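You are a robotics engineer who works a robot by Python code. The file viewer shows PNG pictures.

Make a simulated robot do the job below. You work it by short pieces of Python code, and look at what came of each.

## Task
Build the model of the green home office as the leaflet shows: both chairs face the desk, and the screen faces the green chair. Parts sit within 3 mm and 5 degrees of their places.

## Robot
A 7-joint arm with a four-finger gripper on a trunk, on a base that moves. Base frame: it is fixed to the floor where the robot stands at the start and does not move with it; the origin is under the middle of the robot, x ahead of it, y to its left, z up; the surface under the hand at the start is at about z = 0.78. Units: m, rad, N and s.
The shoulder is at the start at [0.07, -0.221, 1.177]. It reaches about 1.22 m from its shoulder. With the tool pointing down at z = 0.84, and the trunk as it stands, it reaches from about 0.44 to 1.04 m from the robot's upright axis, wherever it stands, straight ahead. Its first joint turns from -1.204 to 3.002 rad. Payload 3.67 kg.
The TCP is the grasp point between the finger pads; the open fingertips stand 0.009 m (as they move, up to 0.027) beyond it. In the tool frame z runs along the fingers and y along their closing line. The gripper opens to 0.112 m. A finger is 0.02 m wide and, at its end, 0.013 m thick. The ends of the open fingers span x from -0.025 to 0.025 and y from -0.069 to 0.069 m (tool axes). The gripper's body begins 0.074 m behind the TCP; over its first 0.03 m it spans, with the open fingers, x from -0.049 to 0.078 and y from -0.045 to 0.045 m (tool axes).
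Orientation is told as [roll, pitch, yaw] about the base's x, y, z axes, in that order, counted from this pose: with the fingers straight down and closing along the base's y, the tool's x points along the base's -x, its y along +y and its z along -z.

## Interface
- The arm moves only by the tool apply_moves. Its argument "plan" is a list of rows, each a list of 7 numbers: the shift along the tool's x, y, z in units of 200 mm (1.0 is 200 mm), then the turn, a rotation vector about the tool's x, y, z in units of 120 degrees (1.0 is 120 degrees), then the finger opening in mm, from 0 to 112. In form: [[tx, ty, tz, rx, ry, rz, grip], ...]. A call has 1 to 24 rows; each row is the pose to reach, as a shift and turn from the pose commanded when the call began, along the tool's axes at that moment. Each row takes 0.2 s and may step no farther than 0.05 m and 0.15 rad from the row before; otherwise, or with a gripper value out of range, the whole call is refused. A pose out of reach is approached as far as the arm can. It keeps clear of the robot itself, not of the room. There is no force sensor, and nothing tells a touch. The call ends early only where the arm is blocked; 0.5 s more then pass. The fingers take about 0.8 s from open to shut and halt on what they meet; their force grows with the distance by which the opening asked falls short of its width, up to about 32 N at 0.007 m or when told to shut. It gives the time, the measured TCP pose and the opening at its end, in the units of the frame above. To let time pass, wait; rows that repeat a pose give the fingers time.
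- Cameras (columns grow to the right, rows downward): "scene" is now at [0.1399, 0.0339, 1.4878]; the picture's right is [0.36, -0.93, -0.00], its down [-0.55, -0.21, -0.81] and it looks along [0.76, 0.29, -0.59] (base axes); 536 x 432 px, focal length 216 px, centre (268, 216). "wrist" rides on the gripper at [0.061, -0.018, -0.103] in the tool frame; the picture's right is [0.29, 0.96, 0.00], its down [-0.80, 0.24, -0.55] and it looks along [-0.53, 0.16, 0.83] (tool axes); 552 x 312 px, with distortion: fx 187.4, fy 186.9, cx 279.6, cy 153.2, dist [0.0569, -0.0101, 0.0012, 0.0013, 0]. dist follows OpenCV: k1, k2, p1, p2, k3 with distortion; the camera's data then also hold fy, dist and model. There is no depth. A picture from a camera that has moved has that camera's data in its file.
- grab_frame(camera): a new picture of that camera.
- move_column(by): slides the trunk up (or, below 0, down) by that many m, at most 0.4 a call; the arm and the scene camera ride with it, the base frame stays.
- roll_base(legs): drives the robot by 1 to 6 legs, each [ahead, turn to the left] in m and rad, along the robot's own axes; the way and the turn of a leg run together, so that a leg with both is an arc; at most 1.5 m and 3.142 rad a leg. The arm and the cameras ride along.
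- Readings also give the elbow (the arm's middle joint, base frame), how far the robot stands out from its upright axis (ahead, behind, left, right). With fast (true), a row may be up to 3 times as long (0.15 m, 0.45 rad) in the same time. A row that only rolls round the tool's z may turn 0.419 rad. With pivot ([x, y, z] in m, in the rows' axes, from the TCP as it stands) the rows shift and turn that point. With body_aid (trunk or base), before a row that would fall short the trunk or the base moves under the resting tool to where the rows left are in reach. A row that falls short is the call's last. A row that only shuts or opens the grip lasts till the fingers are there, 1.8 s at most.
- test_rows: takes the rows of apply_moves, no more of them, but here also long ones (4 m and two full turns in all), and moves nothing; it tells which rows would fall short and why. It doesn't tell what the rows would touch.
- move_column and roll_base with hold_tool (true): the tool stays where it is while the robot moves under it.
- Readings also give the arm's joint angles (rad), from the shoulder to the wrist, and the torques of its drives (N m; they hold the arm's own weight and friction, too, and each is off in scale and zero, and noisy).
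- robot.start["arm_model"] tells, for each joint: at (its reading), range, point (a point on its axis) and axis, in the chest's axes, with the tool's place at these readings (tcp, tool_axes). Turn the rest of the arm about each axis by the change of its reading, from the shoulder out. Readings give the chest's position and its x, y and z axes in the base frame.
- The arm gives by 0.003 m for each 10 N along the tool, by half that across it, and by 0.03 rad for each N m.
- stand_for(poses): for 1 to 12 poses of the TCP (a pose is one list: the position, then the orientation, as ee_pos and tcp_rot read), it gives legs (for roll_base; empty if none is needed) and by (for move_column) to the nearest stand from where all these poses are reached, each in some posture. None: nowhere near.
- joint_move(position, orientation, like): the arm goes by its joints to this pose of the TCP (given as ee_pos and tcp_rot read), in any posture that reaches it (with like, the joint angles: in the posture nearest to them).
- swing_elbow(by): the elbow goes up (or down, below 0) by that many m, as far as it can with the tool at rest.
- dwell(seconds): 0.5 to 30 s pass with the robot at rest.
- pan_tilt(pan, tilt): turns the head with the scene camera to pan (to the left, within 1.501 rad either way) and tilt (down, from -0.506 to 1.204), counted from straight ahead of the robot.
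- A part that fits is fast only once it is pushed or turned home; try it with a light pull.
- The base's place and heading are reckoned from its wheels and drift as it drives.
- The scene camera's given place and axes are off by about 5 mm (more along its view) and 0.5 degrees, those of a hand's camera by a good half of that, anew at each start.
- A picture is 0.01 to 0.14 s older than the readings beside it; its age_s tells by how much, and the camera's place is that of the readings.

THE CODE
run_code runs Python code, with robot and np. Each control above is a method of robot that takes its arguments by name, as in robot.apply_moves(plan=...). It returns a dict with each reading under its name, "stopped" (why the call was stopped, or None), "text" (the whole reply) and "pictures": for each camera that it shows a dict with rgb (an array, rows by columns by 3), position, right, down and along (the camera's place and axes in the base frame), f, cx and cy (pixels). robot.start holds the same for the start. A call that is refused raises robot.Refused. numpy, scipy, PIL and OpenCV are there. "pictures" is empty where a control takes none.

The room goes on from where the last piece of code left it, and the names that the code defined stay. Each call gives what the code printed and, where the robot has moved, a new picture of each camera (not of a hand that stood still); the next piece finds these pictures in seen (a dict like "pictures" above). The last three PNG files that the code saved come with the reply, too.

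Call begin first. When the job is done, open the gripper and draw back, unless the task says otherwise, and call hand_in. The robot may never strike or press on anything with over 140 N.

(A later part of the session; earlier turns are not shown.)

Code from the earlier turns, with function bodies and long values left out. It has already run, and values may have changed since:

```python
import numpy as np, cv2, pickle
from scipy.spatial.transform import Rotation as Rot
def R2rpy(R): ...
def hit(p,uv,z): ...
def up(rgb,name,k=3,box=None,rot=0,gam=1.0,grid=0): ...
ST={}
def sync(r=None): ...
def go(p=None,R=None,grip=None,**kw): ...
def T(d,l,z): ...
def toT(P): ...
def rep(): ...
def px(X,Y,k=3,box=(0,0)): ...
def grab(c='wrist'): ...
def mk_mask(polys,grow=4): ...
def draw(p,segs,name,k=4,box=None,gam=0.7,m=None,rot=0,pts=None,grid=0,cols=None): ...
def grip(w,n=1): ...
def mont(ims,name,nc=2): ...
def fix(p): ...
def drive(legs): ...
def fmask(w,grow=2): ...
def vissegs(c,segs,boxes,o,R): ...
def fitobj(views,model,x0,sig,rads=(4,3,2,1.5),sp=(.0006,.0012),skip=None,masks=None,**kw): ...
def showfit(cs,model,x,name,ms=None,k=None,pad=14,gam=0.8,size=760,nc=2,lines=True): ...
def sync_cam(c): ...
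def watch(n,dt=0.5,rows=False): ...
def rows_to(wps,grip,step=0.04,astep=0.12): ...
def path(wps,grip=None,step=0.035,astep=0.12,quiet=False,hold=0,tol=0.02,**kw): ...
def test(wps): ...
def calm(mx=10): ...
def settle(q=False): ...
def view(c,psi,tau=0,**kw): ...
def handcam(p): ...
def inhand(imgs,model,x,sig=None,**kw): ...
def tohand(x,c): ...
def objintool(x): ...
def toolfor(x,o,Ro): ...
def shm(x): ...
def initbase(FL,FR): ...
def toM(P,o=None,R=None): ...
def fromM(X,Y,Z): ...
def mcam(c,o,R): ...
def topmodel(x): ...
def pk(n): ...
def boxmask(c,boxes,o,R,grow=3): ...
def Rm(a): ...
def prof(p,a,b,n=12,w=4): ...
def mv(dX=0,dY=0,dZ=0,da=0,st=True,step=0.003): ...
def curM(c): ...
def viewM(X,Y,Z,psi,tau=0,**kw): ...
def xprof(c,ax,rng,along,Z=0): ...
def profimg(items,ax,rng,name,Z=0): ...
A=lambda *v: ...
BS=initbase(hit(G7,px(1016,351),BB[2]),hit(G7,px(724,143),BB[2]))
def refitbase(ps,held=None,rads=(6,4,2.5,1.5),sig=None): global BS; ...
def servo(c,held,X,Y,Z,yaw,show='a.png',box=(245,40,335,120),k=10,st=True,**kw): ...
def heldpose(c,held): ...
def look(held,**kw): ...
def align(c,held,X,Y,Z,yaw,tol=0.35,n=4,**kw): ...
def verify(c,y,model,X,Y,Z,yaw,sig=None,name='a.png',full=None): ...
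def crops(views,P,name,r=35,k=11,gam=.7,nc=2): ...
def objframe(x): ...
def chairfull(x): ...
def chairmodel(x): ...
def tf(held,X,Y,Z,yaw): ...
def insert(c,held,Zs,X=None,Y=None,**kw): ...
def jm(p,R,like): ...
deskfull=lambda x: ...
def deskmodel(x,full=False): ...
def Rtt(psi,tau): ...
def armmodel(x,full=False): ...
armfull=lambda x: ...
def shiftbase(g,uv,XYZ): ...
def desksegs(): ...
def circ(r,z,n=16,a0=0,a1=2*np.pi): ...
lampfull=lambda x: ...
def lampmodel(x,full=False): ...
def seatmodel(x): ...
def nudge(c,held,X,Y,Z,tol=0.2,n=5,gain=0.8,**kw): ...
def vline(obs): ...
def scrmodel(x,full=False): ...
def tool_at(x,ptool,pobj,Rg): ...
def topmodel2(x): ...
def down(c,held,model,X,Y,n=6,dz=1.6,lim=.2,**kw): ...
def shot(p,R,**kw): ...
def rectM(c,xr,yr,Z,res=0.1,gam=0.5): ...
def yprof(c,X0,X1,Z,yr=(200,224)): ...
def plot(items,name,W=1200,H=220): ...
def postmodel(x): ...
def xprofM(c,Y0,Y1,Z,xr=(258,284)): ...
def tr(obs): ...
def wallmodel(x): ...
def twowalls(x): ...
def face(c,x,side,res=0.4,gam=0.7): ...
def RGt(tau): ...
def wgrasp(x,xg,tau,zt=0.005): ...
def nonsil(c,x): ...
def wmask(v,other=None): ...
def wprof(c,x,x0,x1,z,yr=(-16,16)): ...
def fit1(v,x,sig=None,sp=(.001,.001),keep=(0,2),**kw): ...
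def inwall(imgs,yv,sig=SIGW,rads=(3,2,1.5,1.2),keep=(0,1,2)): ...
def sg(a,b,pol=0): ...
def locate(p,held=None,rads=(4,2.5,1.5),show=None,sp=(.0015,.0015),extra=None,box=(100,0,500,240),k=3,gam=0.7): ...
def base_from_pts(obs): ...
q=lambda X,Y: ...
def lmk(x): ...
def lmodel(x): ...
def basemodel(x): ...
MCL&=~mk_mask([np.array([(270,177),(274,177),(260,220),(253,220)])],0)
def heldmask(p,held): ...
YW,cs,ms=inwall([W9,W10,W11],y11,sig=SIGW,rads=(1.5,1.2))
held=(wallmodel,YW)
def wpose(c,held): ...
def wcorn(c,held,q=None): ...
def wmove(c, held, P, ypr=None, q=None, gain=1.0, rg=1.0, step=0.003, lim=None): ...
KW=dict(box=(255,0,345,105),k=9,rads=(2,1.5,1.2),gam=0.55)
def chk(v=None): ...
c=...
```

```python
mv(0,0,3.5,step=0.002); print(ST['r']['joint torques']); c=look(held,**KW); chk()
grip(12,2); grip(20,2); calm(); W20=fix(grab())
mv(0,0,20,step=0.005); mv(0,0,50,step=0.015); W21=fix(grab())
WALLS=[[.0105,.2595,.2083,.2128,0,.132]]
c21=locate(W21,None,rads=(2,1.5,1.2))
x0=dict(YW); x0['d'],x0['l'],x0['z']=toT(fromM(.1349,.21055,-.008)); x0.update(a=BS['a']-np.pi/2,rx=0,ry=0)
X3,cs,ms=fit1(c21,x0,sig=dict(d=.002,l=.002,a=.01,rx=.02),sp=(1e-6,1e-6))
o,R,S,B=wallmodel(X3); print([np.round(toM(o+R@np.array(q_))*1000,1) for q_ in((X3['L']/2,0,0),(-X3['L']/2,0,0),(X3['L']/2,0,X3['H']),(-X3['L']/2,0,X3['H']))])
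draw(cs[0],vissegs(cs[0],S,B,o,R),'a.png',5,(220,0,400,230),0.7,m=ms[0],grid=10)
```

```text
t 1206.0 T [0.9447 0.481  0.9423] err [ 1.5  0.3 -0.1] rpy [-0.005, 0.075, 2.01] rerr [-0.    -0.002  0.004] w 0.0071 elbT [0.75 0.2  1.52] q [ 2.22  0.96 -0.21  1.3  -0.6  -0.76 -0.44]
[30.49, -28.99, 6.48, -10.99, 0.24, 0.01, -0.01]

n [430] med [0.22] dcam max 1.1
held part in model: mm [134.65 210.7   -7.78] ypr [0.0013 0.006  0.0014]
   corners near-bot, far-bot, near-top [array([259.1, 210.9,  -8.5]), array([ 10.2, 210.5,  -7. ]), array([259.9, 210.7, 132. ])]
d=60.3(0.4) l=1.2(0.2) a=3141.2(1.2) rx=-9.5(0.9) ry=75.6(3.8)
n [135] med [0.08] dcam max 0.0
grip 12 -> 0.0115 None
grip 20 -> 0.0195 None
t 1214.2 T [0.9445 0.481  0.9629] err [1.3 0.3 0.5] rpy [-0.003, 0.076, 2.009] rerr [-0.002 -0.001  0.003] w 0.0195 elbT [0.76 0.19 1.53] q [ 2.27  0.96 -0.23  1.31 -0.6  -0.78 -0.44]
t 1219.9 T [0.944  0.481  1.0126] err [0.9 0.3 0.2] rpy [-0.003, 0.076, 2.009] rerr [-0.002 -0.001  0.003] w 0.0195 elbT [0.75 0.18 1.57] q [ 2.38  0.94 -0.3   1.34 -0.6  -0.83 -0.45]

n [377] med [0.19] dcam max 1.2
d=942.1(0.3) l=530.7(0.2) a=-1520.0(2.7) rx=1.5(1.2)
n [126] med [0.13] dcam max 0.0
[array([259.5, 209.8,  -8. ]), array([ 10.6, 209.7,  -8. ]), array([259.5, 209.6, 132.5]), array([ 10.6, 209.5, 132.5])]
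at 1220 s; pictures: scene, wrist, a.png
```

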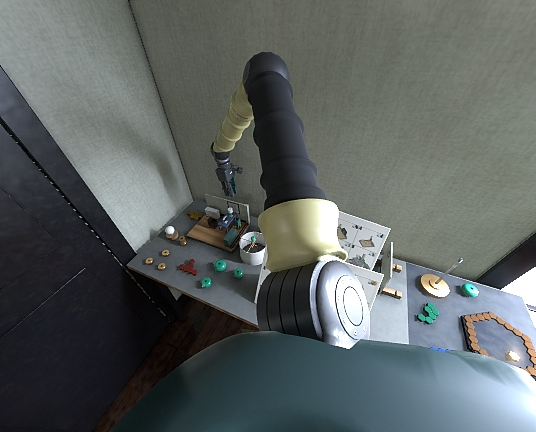

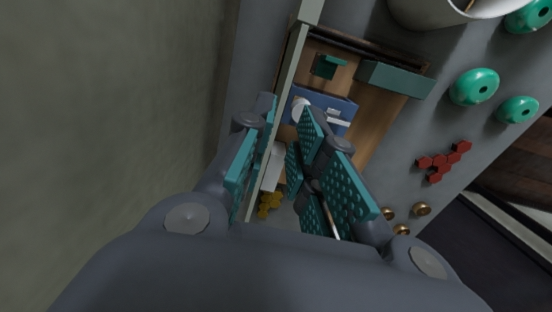

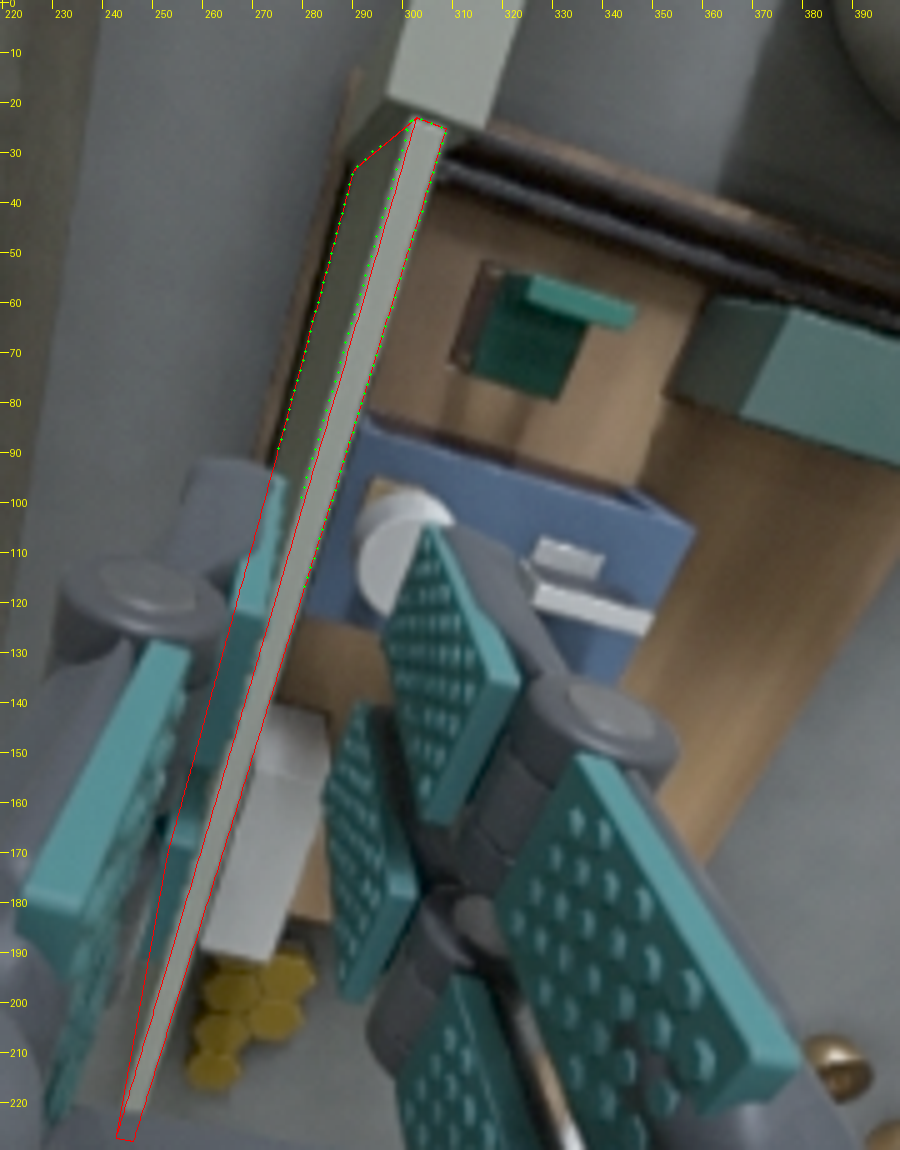

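```python
WLONG=dict(X3); BS_2=dict(BS)
path([(fromM(0.185,0.20,0.27),None),(T(0.74,0.45,1.21),Rtt(0.05,0))],grip=30); calm()
drive([[-0.78,-0.04]]); calm(); sync()
U0=fix(grab()); up(U0['rgb'],'a.png',k=3,gam=0.7,grid=20)
```

```text
t 1226.9 T [0.7398 0.4508 1.2112] err [-0.2  0.8  1.2] rpy [-0.001, -0.002, 0.438] rerr [-0.    -0.002 -0.   ] w 0.0296 elbT [0.54 0.18 1.78] q [ 2.65  0.38 -0.62  1.84  0.02 -0.69  0.87]
stopped None robotT [ 0.1844 -0.9706  0.    ] 1.626
t 1232.7 T [ 0.8062 -0.3638  1.2115] err [0. 0. 0.] rpy [0.001, -0.001, 0.419] rerr [0. 0. 0.] w 0.0296 elbT [ 0.6  -0.62  1.78] q [ 2.65  0.38 -0.62  1.84  0.02 -0.69  0.87]
at 1234 s; pictures: scene, wrist, a.png
```

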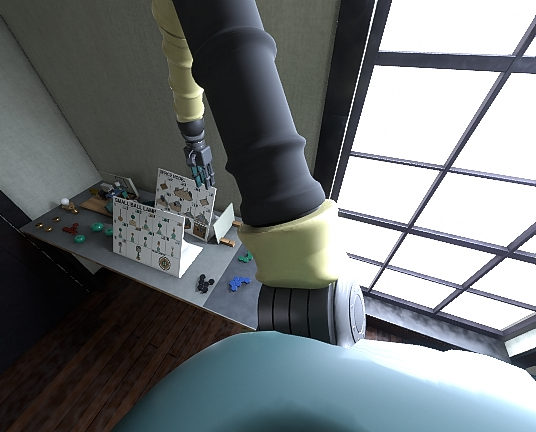

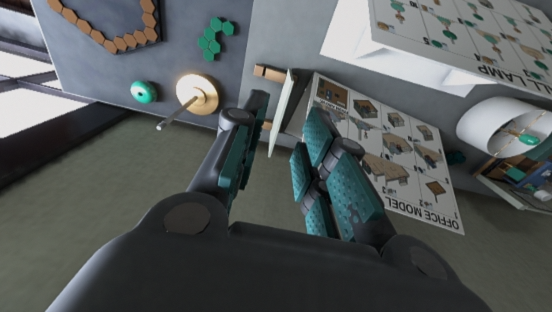

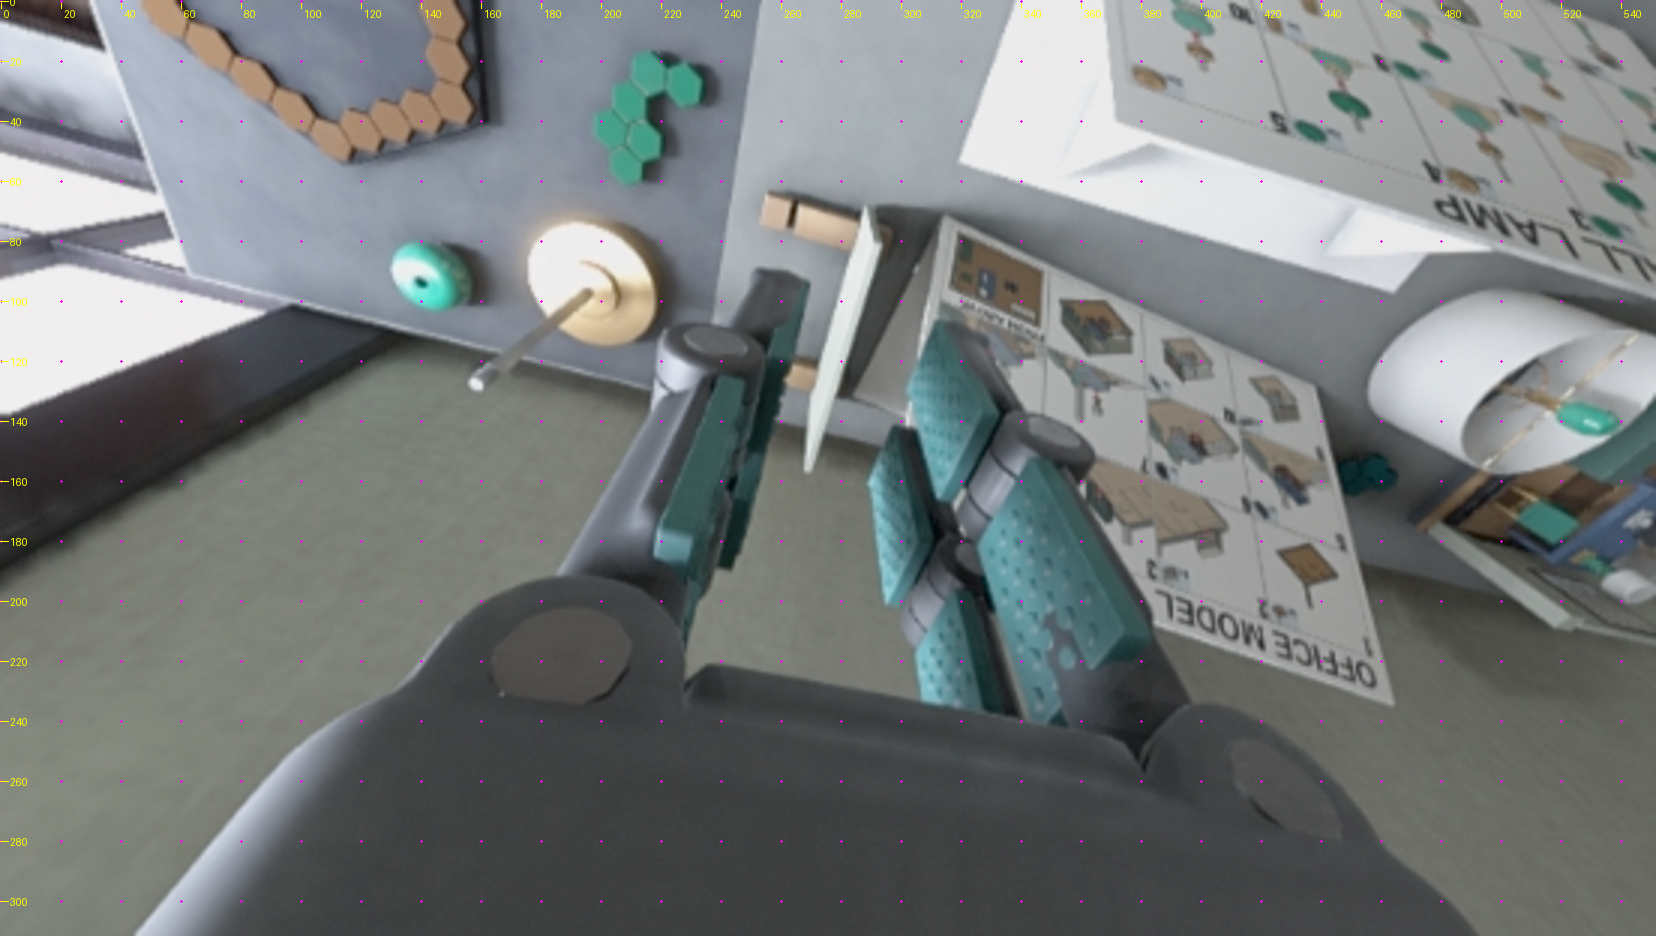

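```python
grip(70,2)
U1=view(T(0.78,-0.19,1.245),-0.15,0)
U2=view(T(0.74,-0.50,1.20),0.5,0)
U3=view(T(0.72,-0.40,1.17),0.25,5)
for v,n in zip((U1,U2,U3),'abc'): up(v['rgb'],n+'.png',k=3,gam=0.7,grid=20)
```

```text
grip 70 -> 0.0697 None
t 1239.7 T [ 0.8445 -0.2022  1.1417] err [ 1.6 -2.3 -0.3] rpy [-0.003, 0.0, -0.055] rerr [-0.003  0.    -0.   ] w 0.0697 elbT [ 0.59 -0.49  1.66] q [ 2.27  0.39 -0.54  1.39  0.26 -0.85  1.27]
t 1244.4 T [ 0.799  -0.4723  1.0974] err [ 3.  -2.5  0.4] rpy [0.002, -0.001, 0.597] rerr [0.002 0.    0.002] w 0.0697 elbT [ 0.66 -0.64  1.75] q [ 2.64  0.51 -0.68  2.07 -0.09 -0.38  0.68]
t 1247.7 T [ 0.7922 -0.3849  1.0747] err [ 2.  -2.4  1.8] rpy [0.019, -0.084, 0.344] rerr [-0.006 -0.003 -0.   ] w 0.0697 elbT [ 0.61 -0.55  1.72] q [ 2.45  0.41 -0.57  1.94  0.09 -0.36  0.91]
at 1248 s; pictures: scene, wrist, a.png, b.png, c.png
```

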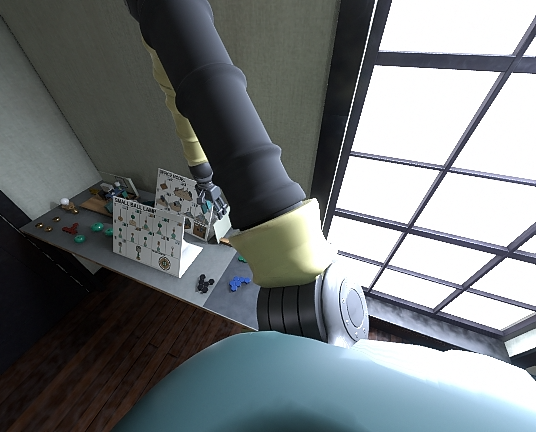

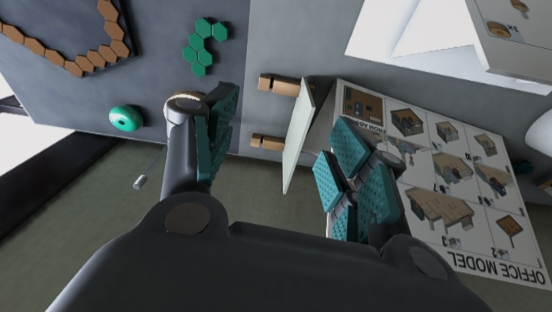

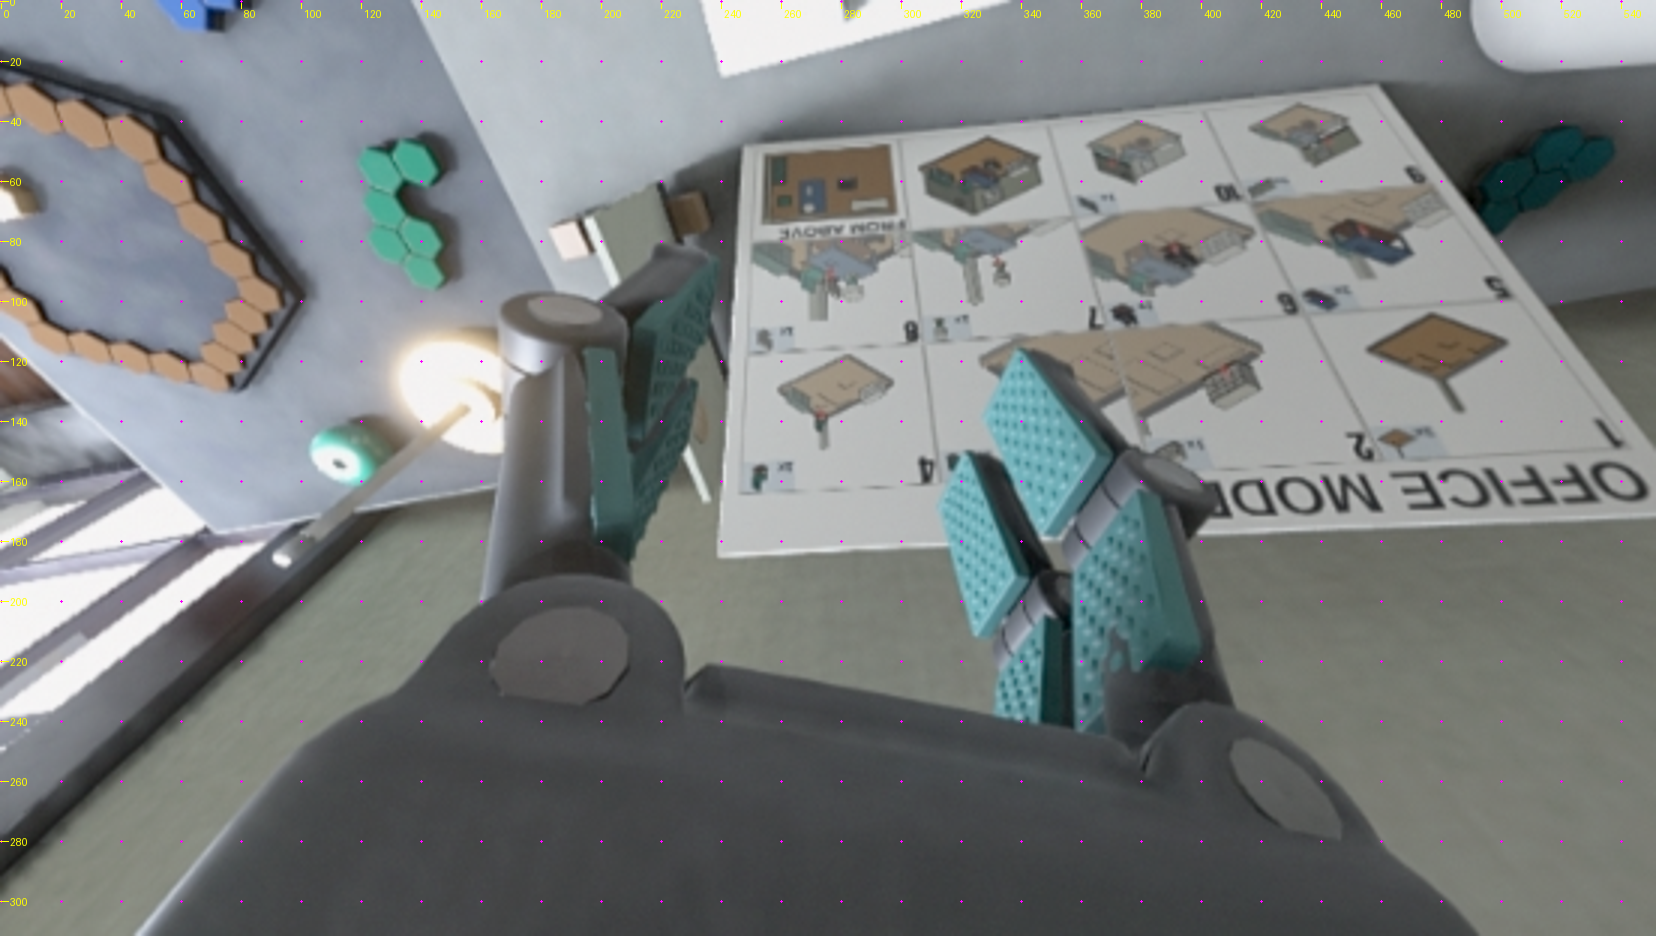

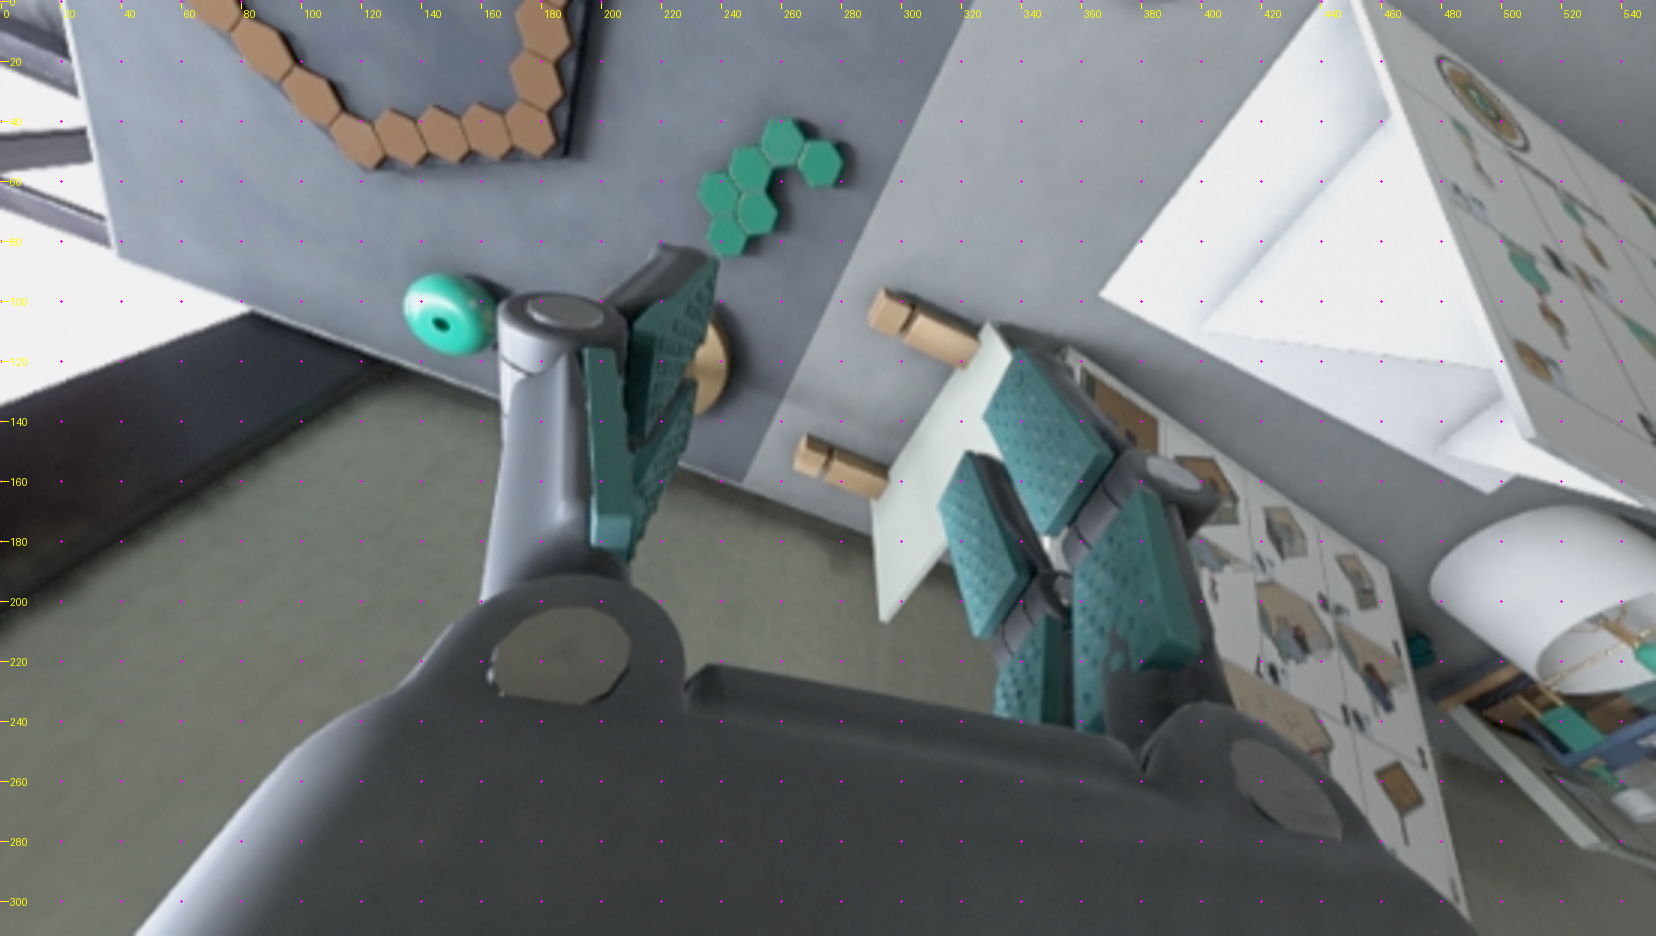

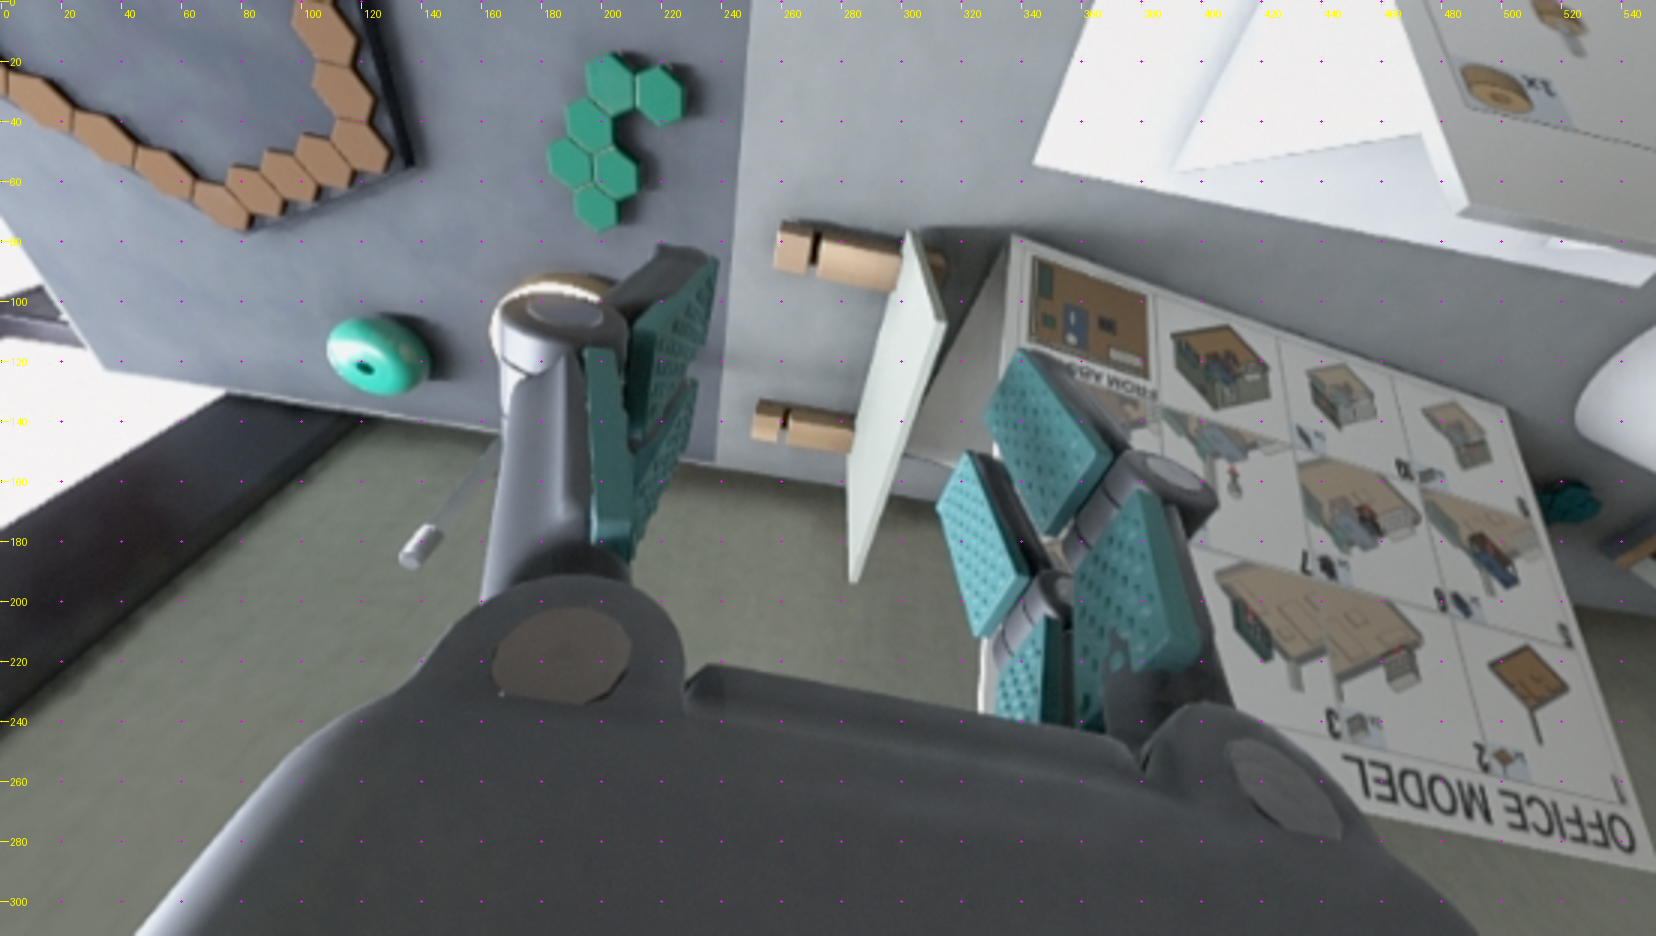

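```python
nt=tr([(U0,px(876,246)),(U1,px(588,220)),(U3,px(941,322))]); ft=tr([(U0,px(808,470)),(U1,px(707,500)),(U2,px(884,620)),(U3,px(853,580))])
print(nt,ft)
print('lamp leaflet top corner',tr([(U0,px(1117,121)),(U2,px(1531,440)),(U3,px(1460,213))]))
print('office foot',tr([(U0,px(945,217)),(U1,px(744,147)),(U3,px(1013,236))]))
print('office top (on z)',toT(hit(U1,px(718,556),1.0434)))
WB=dict(d=(nt[0]+ft[0])/2,l=(nt[1]+ft[1])/2,z=0.7875,a=np.pi+np.arctan2(ft[1]-nt[1],ft[0]-nt[0]),rx=0,ry=0,L=0.189,t=0.0052,H=0.1405)
VU=[U0,U1,U2,U3]; sk={i:nonsil(v,WB) for i,v in enumerate(VU)}
sk[1]=[i for i in sk[1] if i not in (0,2)]
WB,cs,ms=fitobj(VU,wallmodel,WB,dict(d=.003,l=.002,z=.002,a=.01,rx=.02,L=.002,H=.001),rads=(2.5,1.5,1.2),skip=sk,trim=1.0)
showfit(cs,wallmodel,WB,'a.png',ms,nc=4,size=600,pad=6)
o,R=objframe(WB)
for n,P in dict(lamptop=tr([(U0,px(1117,121)),(U2,px(1531,440)),(U3,px(1460,213))]),offoot=tr([(U0,px(945,217)),(U1,px(744,147)),(U3,px(1013,236))]),offtop=toT(hit(U1,px(718,556),1.0434))).items(): print(n,np.round(R.T@(T(*P)-o)*1000))
```

```text
[ 0.8187 -0.3311  0.9287] [ 1.0058 -0.3227  0.9274]
lamp leaflet top corner [ 0.7238 -0.2704  1.0438]
office foot [ 0.8062 -0.2653  0.7885]
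office top (on z) [ 0.9582 -0.2802  1.0434]
d=913.4(0.7) l=-326.9(0.5) z=788.0(1.1) a=3186.2(1.7) rx=3.4(1.7) L=188.8(0.9) H=140.6(0.7)
n [61, 44, 63, 106] med [0.1, 0.24, 0.05, 0.06] dcam max 1.1
lamptop [187. -64. 256.]
offoot [104. -66.   1.]
offtop [-47. -44. 256.]
at 1248 s; pictures: a.png
```

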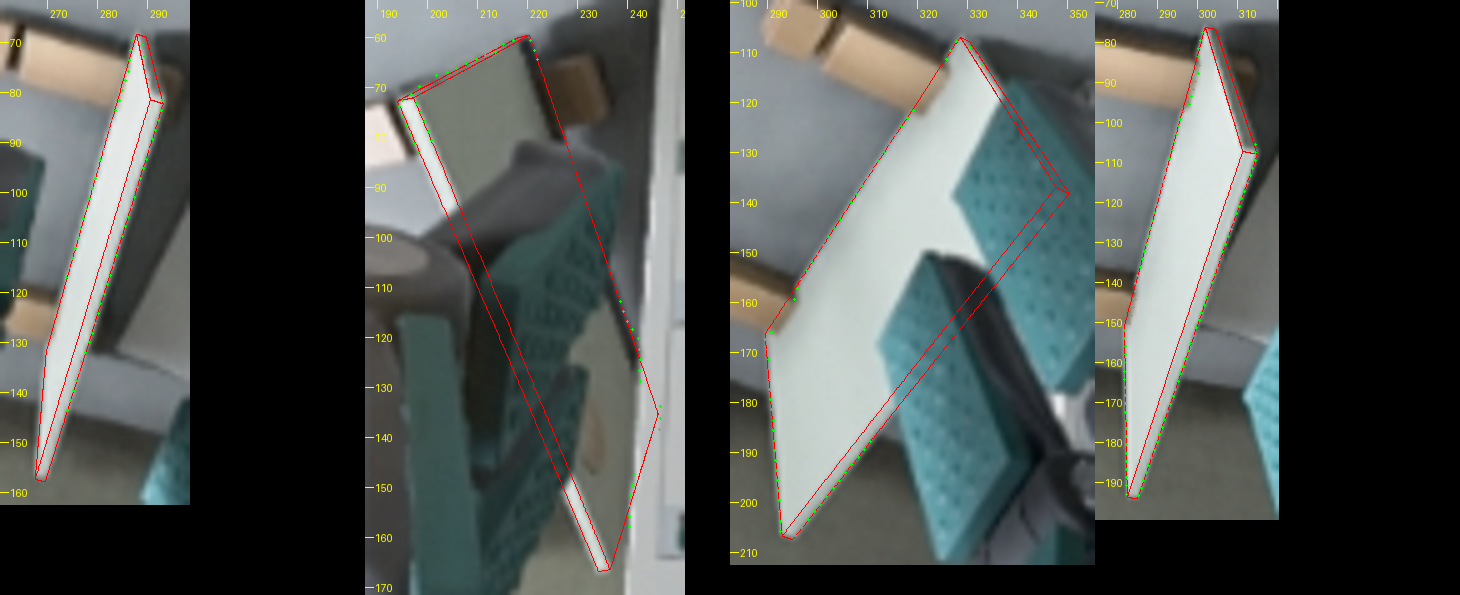

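```python
pG,RGw=wgrasp(WB,0.047,-5); print(toT(pG),R2rpy(RGw))
test([(pG+[0,0,0.16],RGw),(pG,RGw),(pG+[0,0,0.2],RGw)])
grip(24,2)
path([(pG+[0,0,0.15]+T(-0.015,-0.03,0),RGw),(pG+[0,0,0.06]+T(-0.015,-0.004,0),RGw)],step=0.02,quiet=True); calm(); rep(); U4=fix(grab())
VU=[U0,U1,U2,U3,U4]; sk={i:nonsil(v,WB) for i,v in enumerate(VU)}
for j in (1,4): sk[j]=[i for i in sk[j] if i not in (0,2)]
WB,cs,ms=fitobj(VU,wallmodel,WB,dict(d=.003,l=.002,z=.002,a=.01,rx=.02,L=.002,H=.001),rads=(2.5,1.5,1.2),skip=sk,trim=1.0)
o,R,S,B=wallmodel(WB); draw(cs[4],vissegs(cs[4],S,B,o,R),'a.png',4,(200,0,480,230),0.8,m=ms[4],grid=10)
```

```text
[ 0.8668 -0.329   0.9336] [-0.0034  0.0873  0.4324]
every row is in reach
grip 24 -> 0.0237 None
t 1253.2 T [ 0.8553 -0.3348  0.9923] err [ 3.5 -1.8 -1.3] rpy [-0.003, 0.086, 0.432] rerr [ 0.001 -0.001 -0.   ] w 0.0237 elbT [ 0.71 -0.55  1.62] q [ 2.29  0.65 -0.45  1.62  0.04 -0.56  0.78]
d=913.7(0.6) l=-326.7(0.4) z=788.1(1.1) a=3186.3(1.6) rx=3.1(1.5) L=188.5(0.9) H=140.6(0.7)
n [63, 44, 63, 107, 70] med [0.11, 0.24, 0.05, 0.06, 0.06] dcam max 1.0
at 1253 s; pictures: scene, wrist, a.png
```

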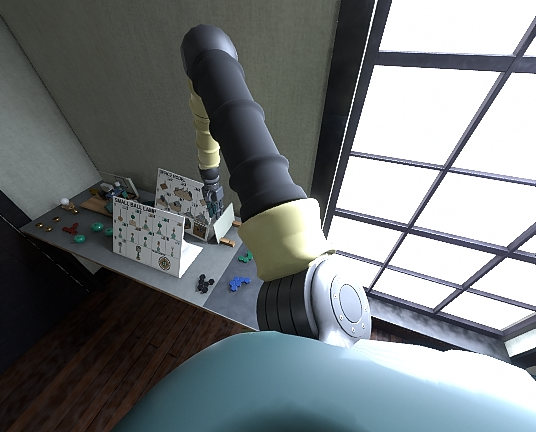

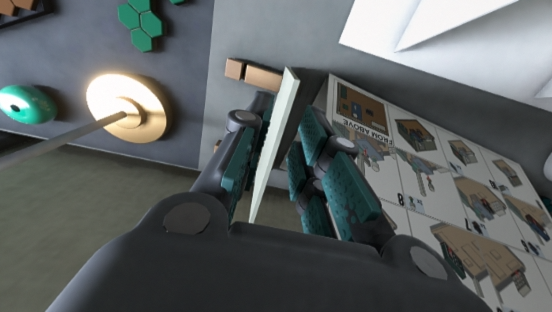

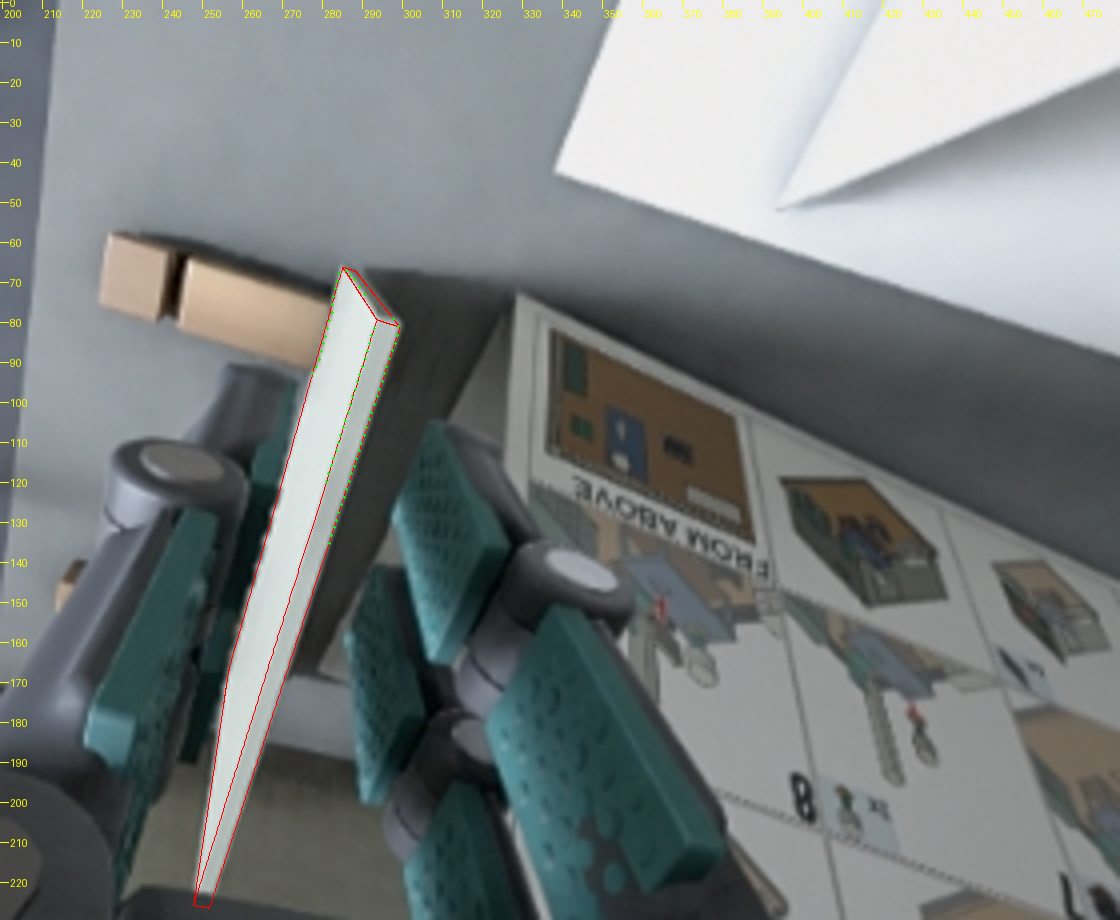

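```python
sync_cam(cs[4])
pG,RGw=tool_at(WB,(0,0.0003,0.005),(0.047,0,WB['H']),RGt(-5))
go(pG+[0,0,0.035],RGw,step=0.01,quiet=True); calm(); rep()
go(pG,RGw,step=0.006,quiet=True); calm(); rep(); U5=fix(grab())
MO=mk_mask([np.array([(252,90),(274,92),(268,130),(250,190),(236,222),(420,240),(500,312),(45,312),(160,200),(226,112)]),np.array([(305,104),(322,110),(360,145),(420,240),(295,232),(284,160),(296,128)])],3)
VU=[U0,U1,U2,U3,U4,U5]; sk={i:nonsil(v,WB) for i,v in enumerate(VU)}
for j in (1,4,5): sk[j]=[i for i in sk[j] if i not in (0,1,2)]
WB,cs,ms=fitobj(VU,wallmodel,WB,dict(d=.003,l=.002,z=.002,a=.01,rx=.02,L=.002,H=.001),rads=(3,2,1.5,1.2),skip=sk,trim=1.0,masks=[fmask(v['w']) for v in VU[:4]]+[MO,MO])
yw=tohand(WB,cs[-1]); ot,Rto=objintool(yw); print('grasp pt in tool',(ot+Rto@[0.047,0,WB['H']])*1000, Rot.from_matrix(Rto@RGt(-5)).as_rotvec())
o,R,S,B=wallmodel(WB); draw(cs[-1],vissegs(cs[-1],S,B,o,R),'a.png',5,(220,0,360,230),0.8,m=ms[-1],grid=10)
```

```text
resync mm [ 3.3 -1.7 -0.5] [ 0.0007 -0.0014 -0.0009]
t 1256.5 T [ 0.8663 -0.3304  0.9694] err [-0.9 -1.7  0.7] rpy [-0.005, 0.088, 0.432] rerr [-0.002 -0.    -0.   ] w 0.0237 elbT [ 0.73 -0.54  1.59] q [ 2.24  0.69 -0.41  1.56  0.02 -0.57  0.78]
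t 1260.6 T [ 0.8668 -0.3308  0.9343] err [-0.4 -2.2  0.6] rpy [-0.005, 0.088, 0.432] rerr [-0.002 -0.    -0.   ] w 0.0237 elbT [ 0.73 -0.53  1.57] q [ 2.17  0.71 -0.37  1.54  0.03 -0.54  0.78]
d=914.3(0.6) l=-326.8(0.4) z=788.2(1.0) a=3186.3(0.9) rx=3.4(1.3) L=188.7(0.8) H=140.6(0.7)
n [63, 46, 63, 106, 176, 155] med [0.1, 0.25, 0.06, 0.06, 0.07, 0.15] dcam max 1.0
grasp pt in tool [-2.1166  1.0777  5.9525] [-0.0008 -0.0002  0.0004]
at 1261 s; pictures: scene, wrist, a.png
```

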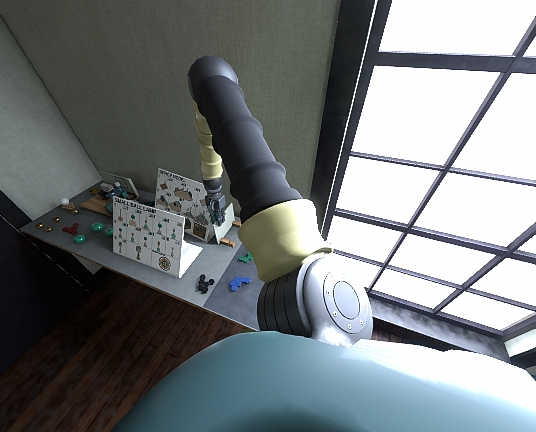

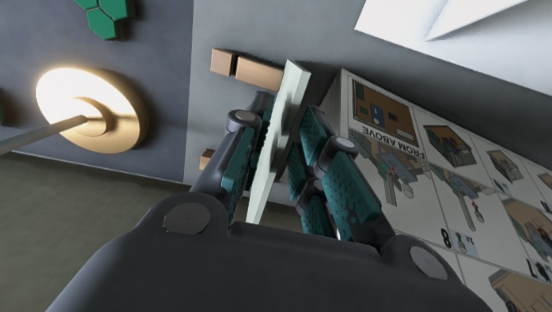

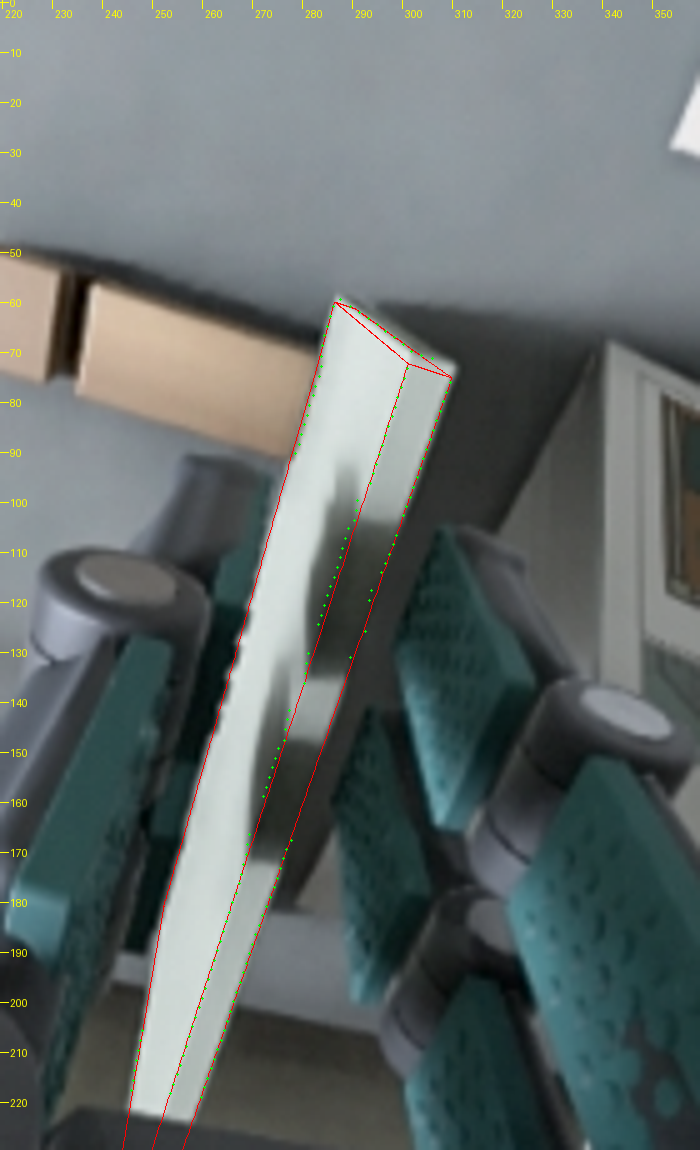

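```python
go(ST['cp']+ST['cR']@np.array([0,0.0008,0]),quiet=True); calm(); rep()
U6=fix(grab())
for w in (16,10,0): grip(w,2)
calm(); rep(); U7=fix(grab()); print(ST['r']['joint torques'])
go(ST['cp']+[0,0,0.008],step=0.002); calm(); U8=fix(grab()); print(ST['r']['joint torques'])
go(ST['cp']+[0,0,0.03],step=0.006); calm(); U9=fix(grab()); print(ST['r']['joint torques'],ST['w'])
y_=dict(yw); y_['d']-=0.0012; y_['t']=0.005
SIGW=dict(d=.002,l=.002,z=.0004,a=.01,rx=.01,ry=.003)
for v in (U7,U8,U9): yb,cs,ms=inwall([v],y_,sig=SIGW)
o,R,S,B=wallmodel(yb)
mont([draw(handcam(v),vissegs(cs[0],S,B,o,R) if v is U9 else [],None,10,(270,45,325,115),0.8,grid=10) for v in (U6,U7,U9)],'a.png',3)
```

```text
t 1262.8 T [ 0.8674 -0.3296  0.9341] err [ 0.3 -1.7  0.4] rpy [-0.005, 0.088, 0.432] rerr [-0.002 -0.    -0.   ] w 0.0237 elbT [ 0.73 -0.53  1.57] q [ 2.17  0.71 -0.37  1.53  0.03 -0.54  0.78]
grip 16 -> 0.0156 None
grip 10 -> 0.009 None
grip 0 -> 0.0058 None
t 1267.3 T [ 0.8652 -0.3285  0.9339] err [-1.9 -0.6  0.2] rpy [-0.005, 0.09, 0.432] rerr [-0.003  0.002 -0.   ] w 0.0058 elbT [ 0.73 -0.53  1.56] q [ 2.17  0.71 -0.37  1.53  0.03 -0.55  0.78]
[35.83, -23.67, 1.35, -9.12, 0.25, 0.08, 0.05]
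t 1268.8 T [ 0.8661 -0.3272  0.9428] err [-1.   0.7  1.1] rpy [-0.004, 0.089, 0.432] rerr [-0.002  0.001 -0.   ] w 0.0058 elbT [ 0.73 -0.53  1.57] q [ 2.18  0.71 -0.38  1.54  0.03 -0.55  0.78]
[36.23, -23.94, 0.78, -9.03, 0.35, 0.26, 0.14]
t 1272.3 T [ 0.8657 -0.3287  0.9718] err [-1.4 -0.8  0.1] rpy [-0.004, 0.089, 0.432] rerr [-0.002  0.001 -0.   ] w 0.0058 elbT [ 0.73 -0.54  1.59] q [ 2.24  0.69 -0.41  1.56  0.03 -0.58  0.78]
[36.16, -25.19, 1.15, -10.04, 0.18, 0.16, 0.01] 0.0058
d=60.1(0.4) l=1.1(0.2) z=-141.8(0.4) a=3142.0(1.3) rx=-5.8(1.6) ry=88.4(2.8)
n [78] med [0.15] dcam max 0.0
d=60.3(0.4) l=0.4(0.2) z=-141.8(0.4) a=3142.1(1.3) rx=-0.4(1.4) ry=89.1(2.6)
n [80] med [0.15] dcam max 0.0
d=61.4(0.3) l=-0.1(0.2) z=-141.8(0.4) a=3143.1(1.3) rx=3.9(1.3) ry=87.7(2.4)
n [78] med [0.11] dcam max 0.0
at 1274 s; pictures: scene, wrist, a.png
```

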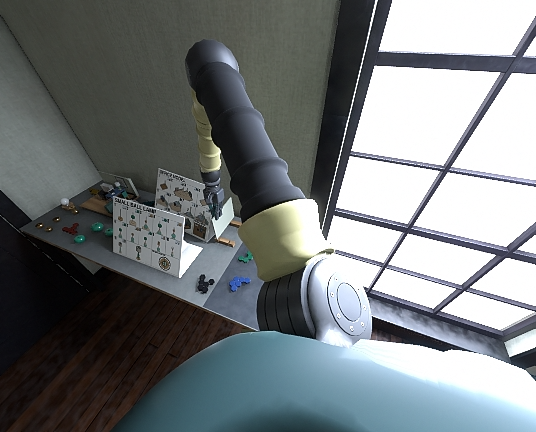

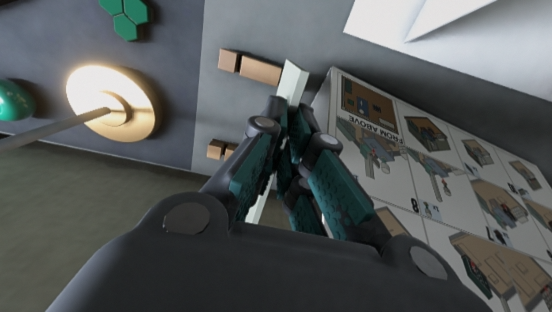

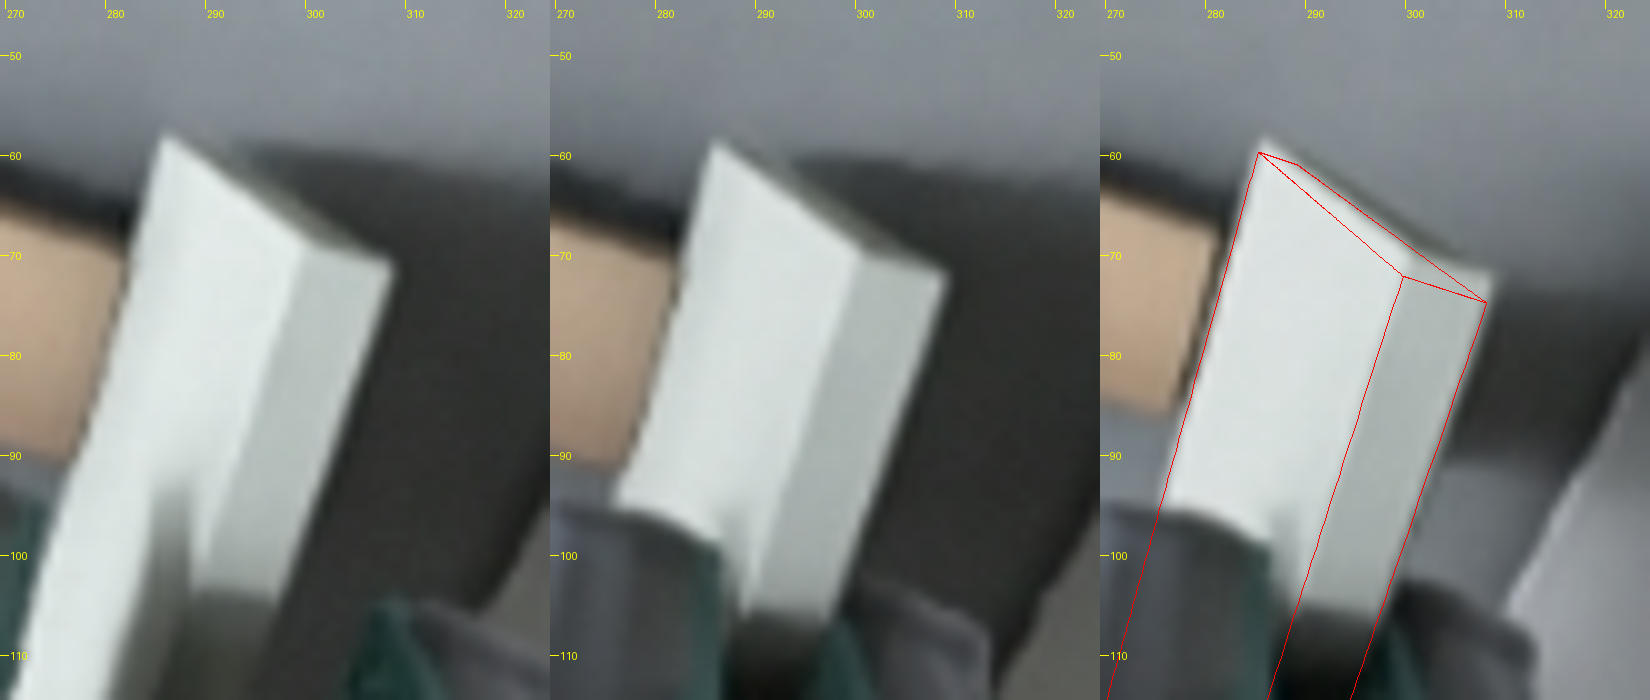

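```python
WB2=dict(WB); WB2['L']+=0.0014; WB2['d']-=0.0007
sk={i:[4,5,7,8,9] for i in range(6)}; sk[1]=[5,6,7,10,11,4,8]
for i in (0,2,3): sk[i]=sk[i]+[2]
WB2,cs,ms=fitobj(VU,wallmodel,WB2,dict(d=.003,l=.002,z=.002,a=.01,rx=.02,L=.002,H=.0005),rads=(2,1.5,1.2),skip=sk,trim=0.8,masks=[fmask(v['w']) for v in VU[:4]]+[MO,MO])
yw=tohand(WB2,cs[-1]); yw['t']=0.005; print({k:round(float(v),4) for k,v in yw.items()})
def inwall2(imgs,yv,sig,rads=(2.5,1.5,1.2)):
    hs=[handcam(p) for p in imgs]
    return fitobj(hs,wallmodel,yv,sig,rads=rads,sp=(1e-6,1e-6),skip={i:[3,4,5,7,8,9,11] for i in range(len(hs))},masks=[MCL]*len(hs),trim=0.8)
YB,cs,ms=inwall2([U9],yw,SIGW)
o,R,S,B=wallmodel(YB); draw(cs[0],vissegs(cs[0],S,B,o,R),'a.png',10,(270,45,325,115),0.8,m=ms[0],grid=10)
p0=toT(ST['cp'])
path([(T(p0[0]-0.01,p0[1]-0.025,1.05),None),(T(0.83,p0[1]-0.04,1.15),None),(T(0.77,p0[1]-0.04,1.27),None)],step=0.02); calm(); assert ST['w']>0.005
U10=fix(grab()); yb,cs,ms=inwall2([U10],YB,SIGW)
```

```text
d=913.6(0.6) l=-326.8(0.4) z=788.0(0.9) a=3186.2(0.9) rx=3.3(1.3) L=190.7(0.8) H=140.6(0.5)
n [67, 26, 64, 123, 178, 162] med [0.1, 0.22, 0.05, 0.07, 0.06, 0.14] dcam max 1.4
{'d': 0.0608, 'l': 0.0012, 'z': -0.1421, 'a': 3.1411, 'rx': -0.0009, 'ry': 0.0875, 'L': 0.1907, 't': 0.005, 'H': 0.1406}
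d=61.0(0.3) l=-0.1(0.2) z=-142.0(0.4) a=3143.3(1.3) rx=3.8(1.2) ry=86.9(2.1)
n [82] med [0.08] dcam max 0.0
t 1280.4 T [ 0.7697 -0.3688  1.2722] err [-0.3 -0.9  2.2] rpy [-0.004, 0.089, 0.432] rerr [-0.002  0.001 -0.   ] w 0.0058 elbT [ 0.58 -0.67  1.81] q [ 2.75  0.34 -0.61  1.85  0.05 -0.84  0.86]
d=61.0(0.3) l=-0.3(0.2) z=-142.1(0.4) a=3142.5(1.3) rx=4.2(1.2) ry=86.5(2.1)
n [79] med [0.09] dcam max 0.0
at 1282 s; pictures: scene, wrist, a.png
```

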